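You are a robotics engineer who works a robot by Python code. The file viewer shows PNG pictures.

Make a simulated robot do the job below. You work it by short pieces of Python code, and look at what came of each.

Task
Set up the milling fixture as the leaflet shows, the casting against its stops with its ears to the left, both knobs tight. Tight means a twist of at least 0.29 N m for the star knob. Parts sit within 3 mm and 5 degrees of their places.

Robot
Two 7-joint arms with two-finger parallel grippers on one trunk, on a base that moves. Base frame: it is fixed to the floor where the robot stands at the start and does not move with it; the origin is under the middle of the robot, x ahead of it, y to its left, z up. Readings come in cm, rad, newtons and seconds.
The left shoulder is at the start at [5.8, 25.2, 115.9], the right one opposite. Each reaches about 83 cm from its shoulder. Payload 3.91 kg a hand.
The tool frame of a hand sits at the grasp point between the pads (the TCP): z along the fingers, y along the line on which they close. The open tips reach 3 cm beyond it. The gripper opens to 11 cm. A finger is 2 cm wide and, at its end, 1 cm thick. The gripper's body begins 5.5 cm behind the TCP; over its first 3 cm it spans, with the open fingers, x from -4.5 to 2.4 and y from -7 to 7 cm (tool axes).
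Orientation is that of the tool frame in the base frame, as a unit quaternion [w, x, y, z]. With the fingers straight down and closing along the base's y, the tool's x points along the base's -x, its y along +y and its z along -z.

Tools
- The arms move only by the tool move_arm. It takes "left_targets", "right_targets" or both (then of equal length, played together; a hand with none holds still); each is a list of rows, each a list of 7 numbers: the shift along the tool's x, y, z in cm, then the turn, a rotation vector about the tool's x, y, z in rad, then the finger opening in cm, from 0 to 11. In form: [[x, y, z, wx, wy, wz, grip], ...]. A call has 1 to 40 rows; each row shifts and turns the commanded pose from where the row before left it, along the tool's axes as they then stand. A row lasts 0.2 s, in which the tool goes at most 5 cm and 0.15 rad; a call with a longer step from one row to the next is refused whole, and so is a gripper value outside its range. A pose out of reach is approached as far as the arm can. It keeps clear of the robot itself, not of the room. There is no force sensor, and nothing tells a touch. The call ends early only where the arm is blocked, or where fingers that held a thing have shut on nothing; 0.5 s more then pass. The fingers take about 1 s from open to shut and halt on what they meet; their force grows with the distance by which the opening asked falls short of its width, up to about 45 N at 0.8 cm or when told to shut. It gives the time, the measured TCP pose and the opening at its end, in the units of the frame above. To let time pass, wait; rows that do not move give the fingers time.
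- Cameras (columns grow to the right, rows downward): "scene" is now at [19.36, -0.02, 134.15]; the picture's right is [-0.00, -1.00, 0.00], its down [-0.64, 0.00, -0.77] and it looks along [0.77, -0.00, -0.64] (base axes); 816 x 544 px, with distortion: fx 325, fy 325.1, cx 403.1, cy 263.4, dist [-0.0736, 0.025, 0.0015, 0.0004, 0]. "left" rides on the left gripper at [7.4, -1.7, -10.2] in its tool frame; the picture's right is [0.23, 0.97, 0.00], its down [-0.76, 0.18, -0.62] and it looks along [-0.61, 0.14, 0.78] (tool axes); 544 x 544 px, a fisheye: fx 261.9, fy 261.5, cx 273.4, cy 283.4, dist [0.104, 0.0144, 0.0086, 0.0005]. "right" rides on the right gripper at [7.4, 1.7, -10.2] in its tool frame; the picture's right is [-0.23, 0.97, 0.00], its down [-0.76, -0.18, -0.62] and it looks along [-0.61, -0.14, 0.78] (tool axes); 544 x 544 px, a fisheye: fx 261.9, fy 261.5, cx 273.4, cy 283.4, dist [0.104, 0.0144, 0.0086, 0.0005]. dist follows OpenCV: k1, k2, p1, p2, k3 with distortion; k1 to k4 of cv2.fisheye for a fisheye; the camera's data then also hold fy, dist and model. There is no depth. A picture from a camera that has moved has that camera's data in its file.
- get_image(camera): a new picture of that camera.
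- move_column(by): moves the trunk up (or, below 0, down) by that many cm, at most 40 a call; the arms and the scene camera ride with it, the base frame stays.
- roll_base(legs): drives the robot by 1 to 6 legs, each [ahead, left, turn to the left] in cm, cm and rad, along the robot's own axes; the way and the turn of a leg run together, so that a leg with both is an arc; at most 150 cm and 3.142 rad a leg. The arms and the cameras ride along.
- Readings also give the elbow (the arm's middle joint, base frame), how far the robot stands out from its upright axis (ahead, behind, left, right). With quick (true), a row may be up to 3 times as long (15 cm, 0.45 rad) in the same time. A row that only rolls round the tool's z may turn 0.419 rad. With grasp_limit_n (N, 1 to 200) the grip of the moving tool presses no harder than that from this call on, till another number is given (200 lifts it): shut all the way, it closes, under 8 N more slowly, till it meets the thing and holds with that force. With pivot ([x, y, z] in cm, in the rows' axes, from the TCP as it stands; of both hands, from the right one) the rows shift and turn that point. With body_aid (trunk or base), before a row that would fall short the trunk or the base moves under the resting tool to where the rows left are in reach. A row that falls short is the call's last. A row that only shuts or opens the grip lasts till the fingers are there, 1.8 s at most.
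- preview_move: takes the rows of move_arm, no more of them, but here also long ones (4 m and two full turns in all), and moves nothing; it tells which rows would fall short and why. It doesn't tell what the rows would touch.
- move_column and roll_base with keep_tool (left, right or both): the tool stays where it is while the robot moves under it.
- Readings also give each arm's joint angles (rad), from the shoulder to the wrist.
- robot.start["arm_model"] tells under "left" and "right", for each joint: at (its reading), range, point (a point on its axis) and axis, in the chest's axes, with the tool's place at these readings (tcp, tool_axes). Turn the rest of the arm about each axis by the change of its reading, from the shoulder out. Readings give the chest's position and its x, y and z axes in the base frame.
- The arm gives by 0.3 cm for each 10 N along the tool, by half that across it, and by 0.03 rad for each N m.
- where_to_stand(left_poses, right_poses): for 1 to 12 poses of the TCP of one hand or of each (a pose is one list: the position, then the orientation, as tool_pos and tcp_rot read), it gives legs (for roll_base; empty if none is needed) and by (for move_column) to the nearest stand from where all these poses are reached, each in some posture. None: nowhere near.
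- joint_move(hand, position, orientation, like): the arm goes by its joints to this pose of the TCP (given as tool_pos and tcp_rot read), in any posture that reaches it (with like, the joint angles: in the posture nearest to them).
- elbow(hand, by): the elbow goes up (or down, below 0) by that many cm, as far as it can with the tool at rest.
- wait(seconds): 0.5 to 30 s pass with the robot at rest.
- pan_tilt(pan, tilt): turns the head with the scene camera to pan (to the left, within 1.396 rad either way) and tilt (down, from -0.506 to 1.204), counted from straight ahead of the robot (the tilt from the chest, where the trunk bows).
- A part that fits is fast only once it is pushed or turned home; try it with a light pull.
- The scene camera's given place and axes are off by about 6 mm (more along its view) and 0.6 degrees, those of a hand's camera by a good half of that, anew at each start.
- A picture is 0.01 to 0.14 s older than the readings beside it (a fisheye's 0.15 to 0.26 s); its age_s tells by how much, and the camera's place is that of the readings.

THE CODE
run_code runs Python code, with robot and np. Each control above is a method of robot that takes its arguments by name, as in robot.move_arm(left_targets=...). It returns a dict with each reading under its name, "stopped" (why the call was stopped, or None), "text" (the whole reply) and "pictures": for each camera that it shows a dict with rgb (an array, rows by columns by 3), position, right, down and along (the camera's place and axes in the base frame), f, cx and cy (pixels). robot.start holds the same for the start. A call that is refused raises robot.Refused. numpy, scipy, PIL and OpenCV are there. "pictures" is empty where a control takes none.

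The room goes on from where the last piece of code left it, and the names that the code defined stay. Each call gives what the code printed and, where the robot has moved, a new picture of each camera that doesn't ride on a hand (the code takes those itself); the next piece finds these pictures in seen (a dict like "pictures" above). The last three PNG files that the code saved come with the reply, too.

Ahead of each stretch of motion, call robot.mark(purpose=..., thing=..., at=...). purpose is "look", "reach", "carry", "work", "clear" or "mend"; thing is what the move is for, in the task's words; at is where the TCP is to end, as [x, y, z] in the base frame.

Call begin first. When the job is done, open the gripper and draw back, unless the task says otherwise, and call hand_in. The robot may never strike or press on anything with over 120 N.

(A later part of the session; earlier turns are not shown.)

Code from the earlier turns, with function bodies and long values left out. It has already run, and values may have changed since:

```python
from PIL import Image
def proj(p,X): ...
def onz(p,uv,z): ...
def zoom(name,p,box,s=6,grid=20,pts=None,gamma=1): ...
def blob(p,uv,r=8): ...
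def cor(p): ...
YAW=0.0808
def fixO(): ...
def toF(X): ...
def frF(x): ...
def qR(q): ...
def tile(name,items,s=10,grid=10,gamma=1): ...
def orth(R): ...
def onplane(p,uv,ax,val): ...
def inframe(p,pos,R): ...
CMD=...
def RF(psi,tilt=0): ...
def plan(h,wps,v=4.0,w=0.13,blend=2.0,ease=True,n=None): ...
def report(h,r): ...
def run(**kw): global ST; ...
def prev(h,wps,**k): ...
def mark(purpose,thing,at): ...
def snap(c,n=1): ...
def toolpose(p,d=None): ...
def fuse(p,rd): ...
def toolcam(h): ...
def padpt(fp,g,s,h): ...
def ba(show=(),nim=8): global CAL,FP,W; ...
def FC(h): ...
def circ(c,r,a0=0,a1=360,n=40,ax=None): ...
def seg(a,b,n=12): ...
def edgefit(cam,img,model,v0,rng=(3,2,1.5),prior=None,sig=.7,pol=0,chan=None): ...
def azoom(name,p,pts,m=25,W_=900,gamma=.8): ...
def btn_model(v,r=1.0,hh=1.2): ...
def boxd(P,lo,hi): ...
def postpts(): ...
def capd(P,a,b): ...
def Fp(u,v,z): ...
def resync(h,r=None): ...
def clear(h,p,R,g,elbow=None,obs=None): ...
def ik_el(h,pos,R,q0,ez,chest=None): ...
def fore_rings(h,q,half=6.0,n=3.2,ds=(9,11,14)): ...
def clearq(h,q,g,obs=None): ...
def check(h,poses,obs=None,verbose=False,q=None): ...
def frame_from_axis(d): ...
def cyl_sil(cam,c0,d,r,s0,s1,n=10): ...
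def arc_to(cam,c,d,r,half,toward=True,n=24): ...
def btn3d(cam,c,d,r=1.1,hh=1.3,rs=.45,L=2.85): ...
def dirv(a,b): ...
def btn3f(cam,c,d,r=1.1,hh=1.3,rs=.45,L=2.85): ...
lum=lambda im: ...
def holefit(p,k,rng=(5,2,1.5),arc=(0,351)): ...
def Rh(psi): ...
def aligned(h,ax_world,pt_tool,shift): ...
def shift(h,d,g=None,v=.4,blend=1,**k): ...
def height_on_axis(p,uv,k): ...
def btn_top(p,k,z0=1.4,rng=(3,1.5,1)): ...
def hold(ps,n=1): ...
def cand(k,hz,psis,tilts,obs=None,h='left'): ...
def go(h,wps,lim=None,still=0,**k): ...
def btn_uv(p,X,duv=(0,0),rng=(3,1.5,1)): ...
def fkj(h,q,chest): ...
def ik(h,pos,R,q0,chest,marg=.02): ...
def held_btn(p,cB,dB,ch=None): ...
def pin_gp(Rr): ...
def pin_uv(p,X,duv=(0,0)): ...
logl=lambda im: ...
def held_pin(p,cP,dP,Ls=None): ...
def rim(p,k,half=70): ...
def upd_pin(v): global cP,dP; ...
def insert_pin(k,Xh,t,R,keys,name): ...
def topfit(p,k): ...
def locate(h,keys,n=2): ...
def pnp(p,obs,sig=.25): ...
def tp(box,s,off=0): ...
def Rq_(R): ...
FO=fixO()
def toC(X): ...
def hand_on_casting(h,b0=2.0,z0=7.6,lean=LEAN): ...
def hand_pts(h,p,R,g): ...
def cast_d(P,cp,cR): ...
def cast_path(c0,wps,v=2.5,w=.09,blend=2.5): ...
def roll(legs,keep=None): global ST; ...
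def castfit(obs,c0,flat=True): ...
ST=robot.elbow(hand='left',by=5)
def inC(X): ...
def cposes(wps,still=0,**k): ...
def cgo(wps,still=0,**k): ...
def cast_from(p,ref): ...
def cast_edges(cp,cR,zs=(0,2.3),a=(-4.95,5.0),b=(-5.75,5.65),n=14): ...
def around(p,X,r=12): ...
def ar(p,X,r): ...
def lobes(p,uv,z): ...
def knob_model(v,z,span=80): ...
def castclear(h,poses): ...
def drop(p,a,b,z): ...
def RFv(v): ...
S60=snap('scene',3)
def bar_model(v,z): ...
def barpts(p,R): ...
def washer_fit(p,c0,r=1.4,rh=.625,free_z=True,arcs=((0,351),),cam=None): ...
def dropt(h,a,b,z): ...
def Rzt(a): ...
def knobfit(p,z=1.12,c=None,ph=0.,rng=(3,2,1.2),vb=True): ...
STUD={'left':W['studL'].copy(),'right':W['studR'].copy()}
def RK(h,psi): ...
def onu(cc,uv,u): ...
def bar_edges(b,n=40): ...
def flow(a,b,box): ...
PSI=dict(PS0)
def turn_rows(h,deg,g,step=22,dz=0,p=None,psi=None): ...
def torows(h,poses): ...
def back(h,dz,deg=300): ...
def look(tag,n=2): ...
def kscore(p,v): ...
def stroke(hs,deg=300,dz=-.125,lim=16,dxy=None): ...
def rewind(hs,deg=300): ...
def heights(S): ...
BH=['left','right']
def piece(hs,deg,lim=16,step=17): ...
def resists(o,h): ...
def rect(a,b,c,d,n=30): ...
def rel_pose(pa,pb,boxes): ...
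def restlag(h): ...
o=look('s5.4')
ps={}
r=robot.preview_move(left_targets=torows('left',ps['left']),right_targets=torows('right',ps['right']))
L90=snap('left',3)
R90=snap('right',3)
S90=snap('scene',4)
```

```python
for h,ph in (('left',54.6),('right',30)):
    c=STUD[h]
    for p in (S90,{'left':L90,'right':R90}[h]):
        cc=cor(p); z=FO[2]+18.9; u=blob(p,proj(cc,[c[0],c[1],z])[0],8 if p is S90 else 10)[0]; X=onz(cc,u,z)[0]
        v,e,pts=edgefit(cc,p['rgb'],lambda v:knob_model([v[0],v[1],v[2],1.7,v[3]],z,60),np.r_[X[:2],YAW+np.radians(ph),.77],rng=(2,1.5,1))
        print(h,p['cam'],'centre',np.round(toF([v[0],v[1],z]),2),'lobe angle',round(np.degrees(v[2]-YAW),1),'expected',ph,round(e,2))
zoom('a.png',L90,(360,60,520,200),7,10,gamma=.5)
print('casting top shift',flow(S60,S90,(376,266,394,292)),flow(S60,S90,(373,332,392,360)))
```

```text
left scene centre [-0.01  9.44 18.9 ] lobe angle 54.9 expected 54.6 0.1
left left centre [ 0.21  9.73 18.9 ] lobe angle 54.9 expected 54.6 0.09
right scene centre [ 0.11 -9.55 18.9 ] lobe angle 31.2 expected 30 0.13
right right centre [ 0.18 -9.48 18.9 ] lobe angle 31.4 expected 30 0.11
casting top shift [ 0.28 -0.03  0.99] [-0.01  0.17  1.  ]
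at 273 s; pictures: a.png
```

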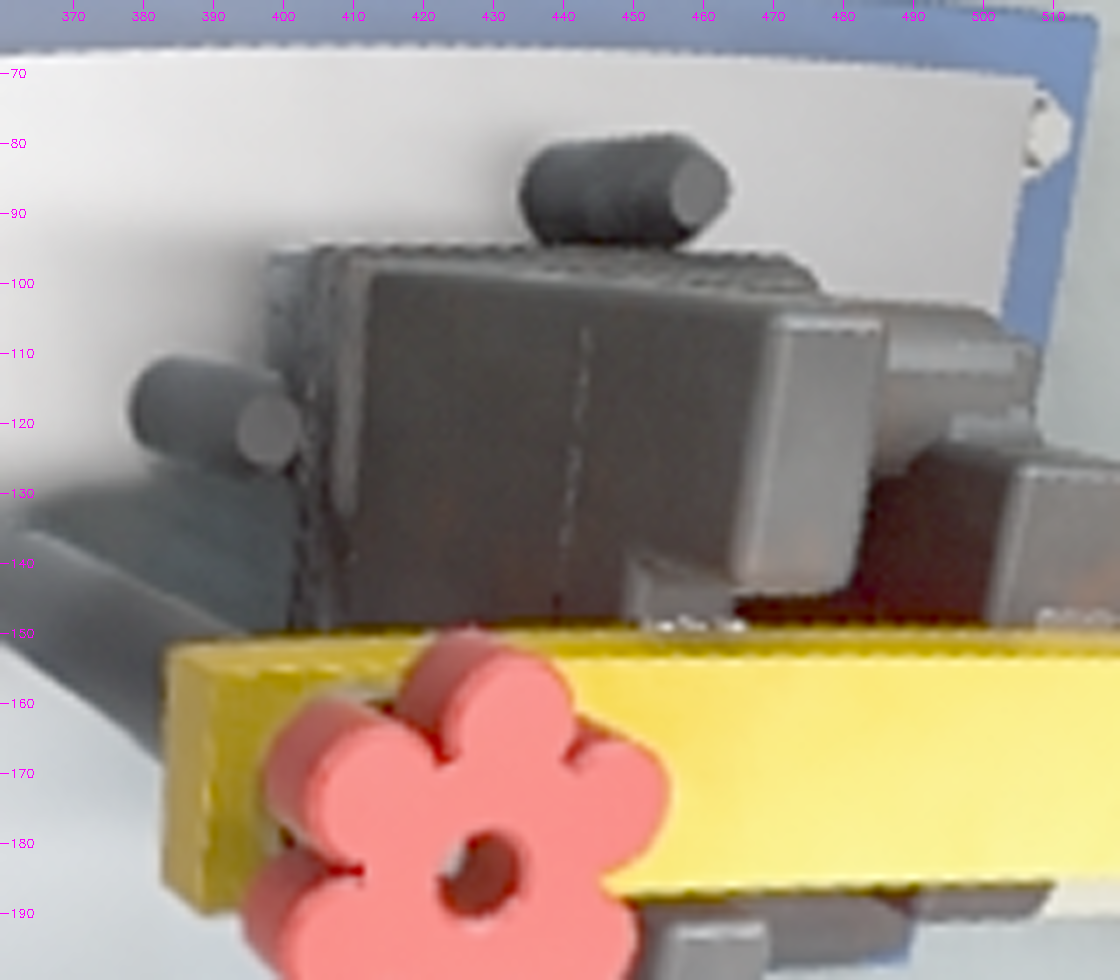

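Request:
hand_in()

```text
Handed in.
```

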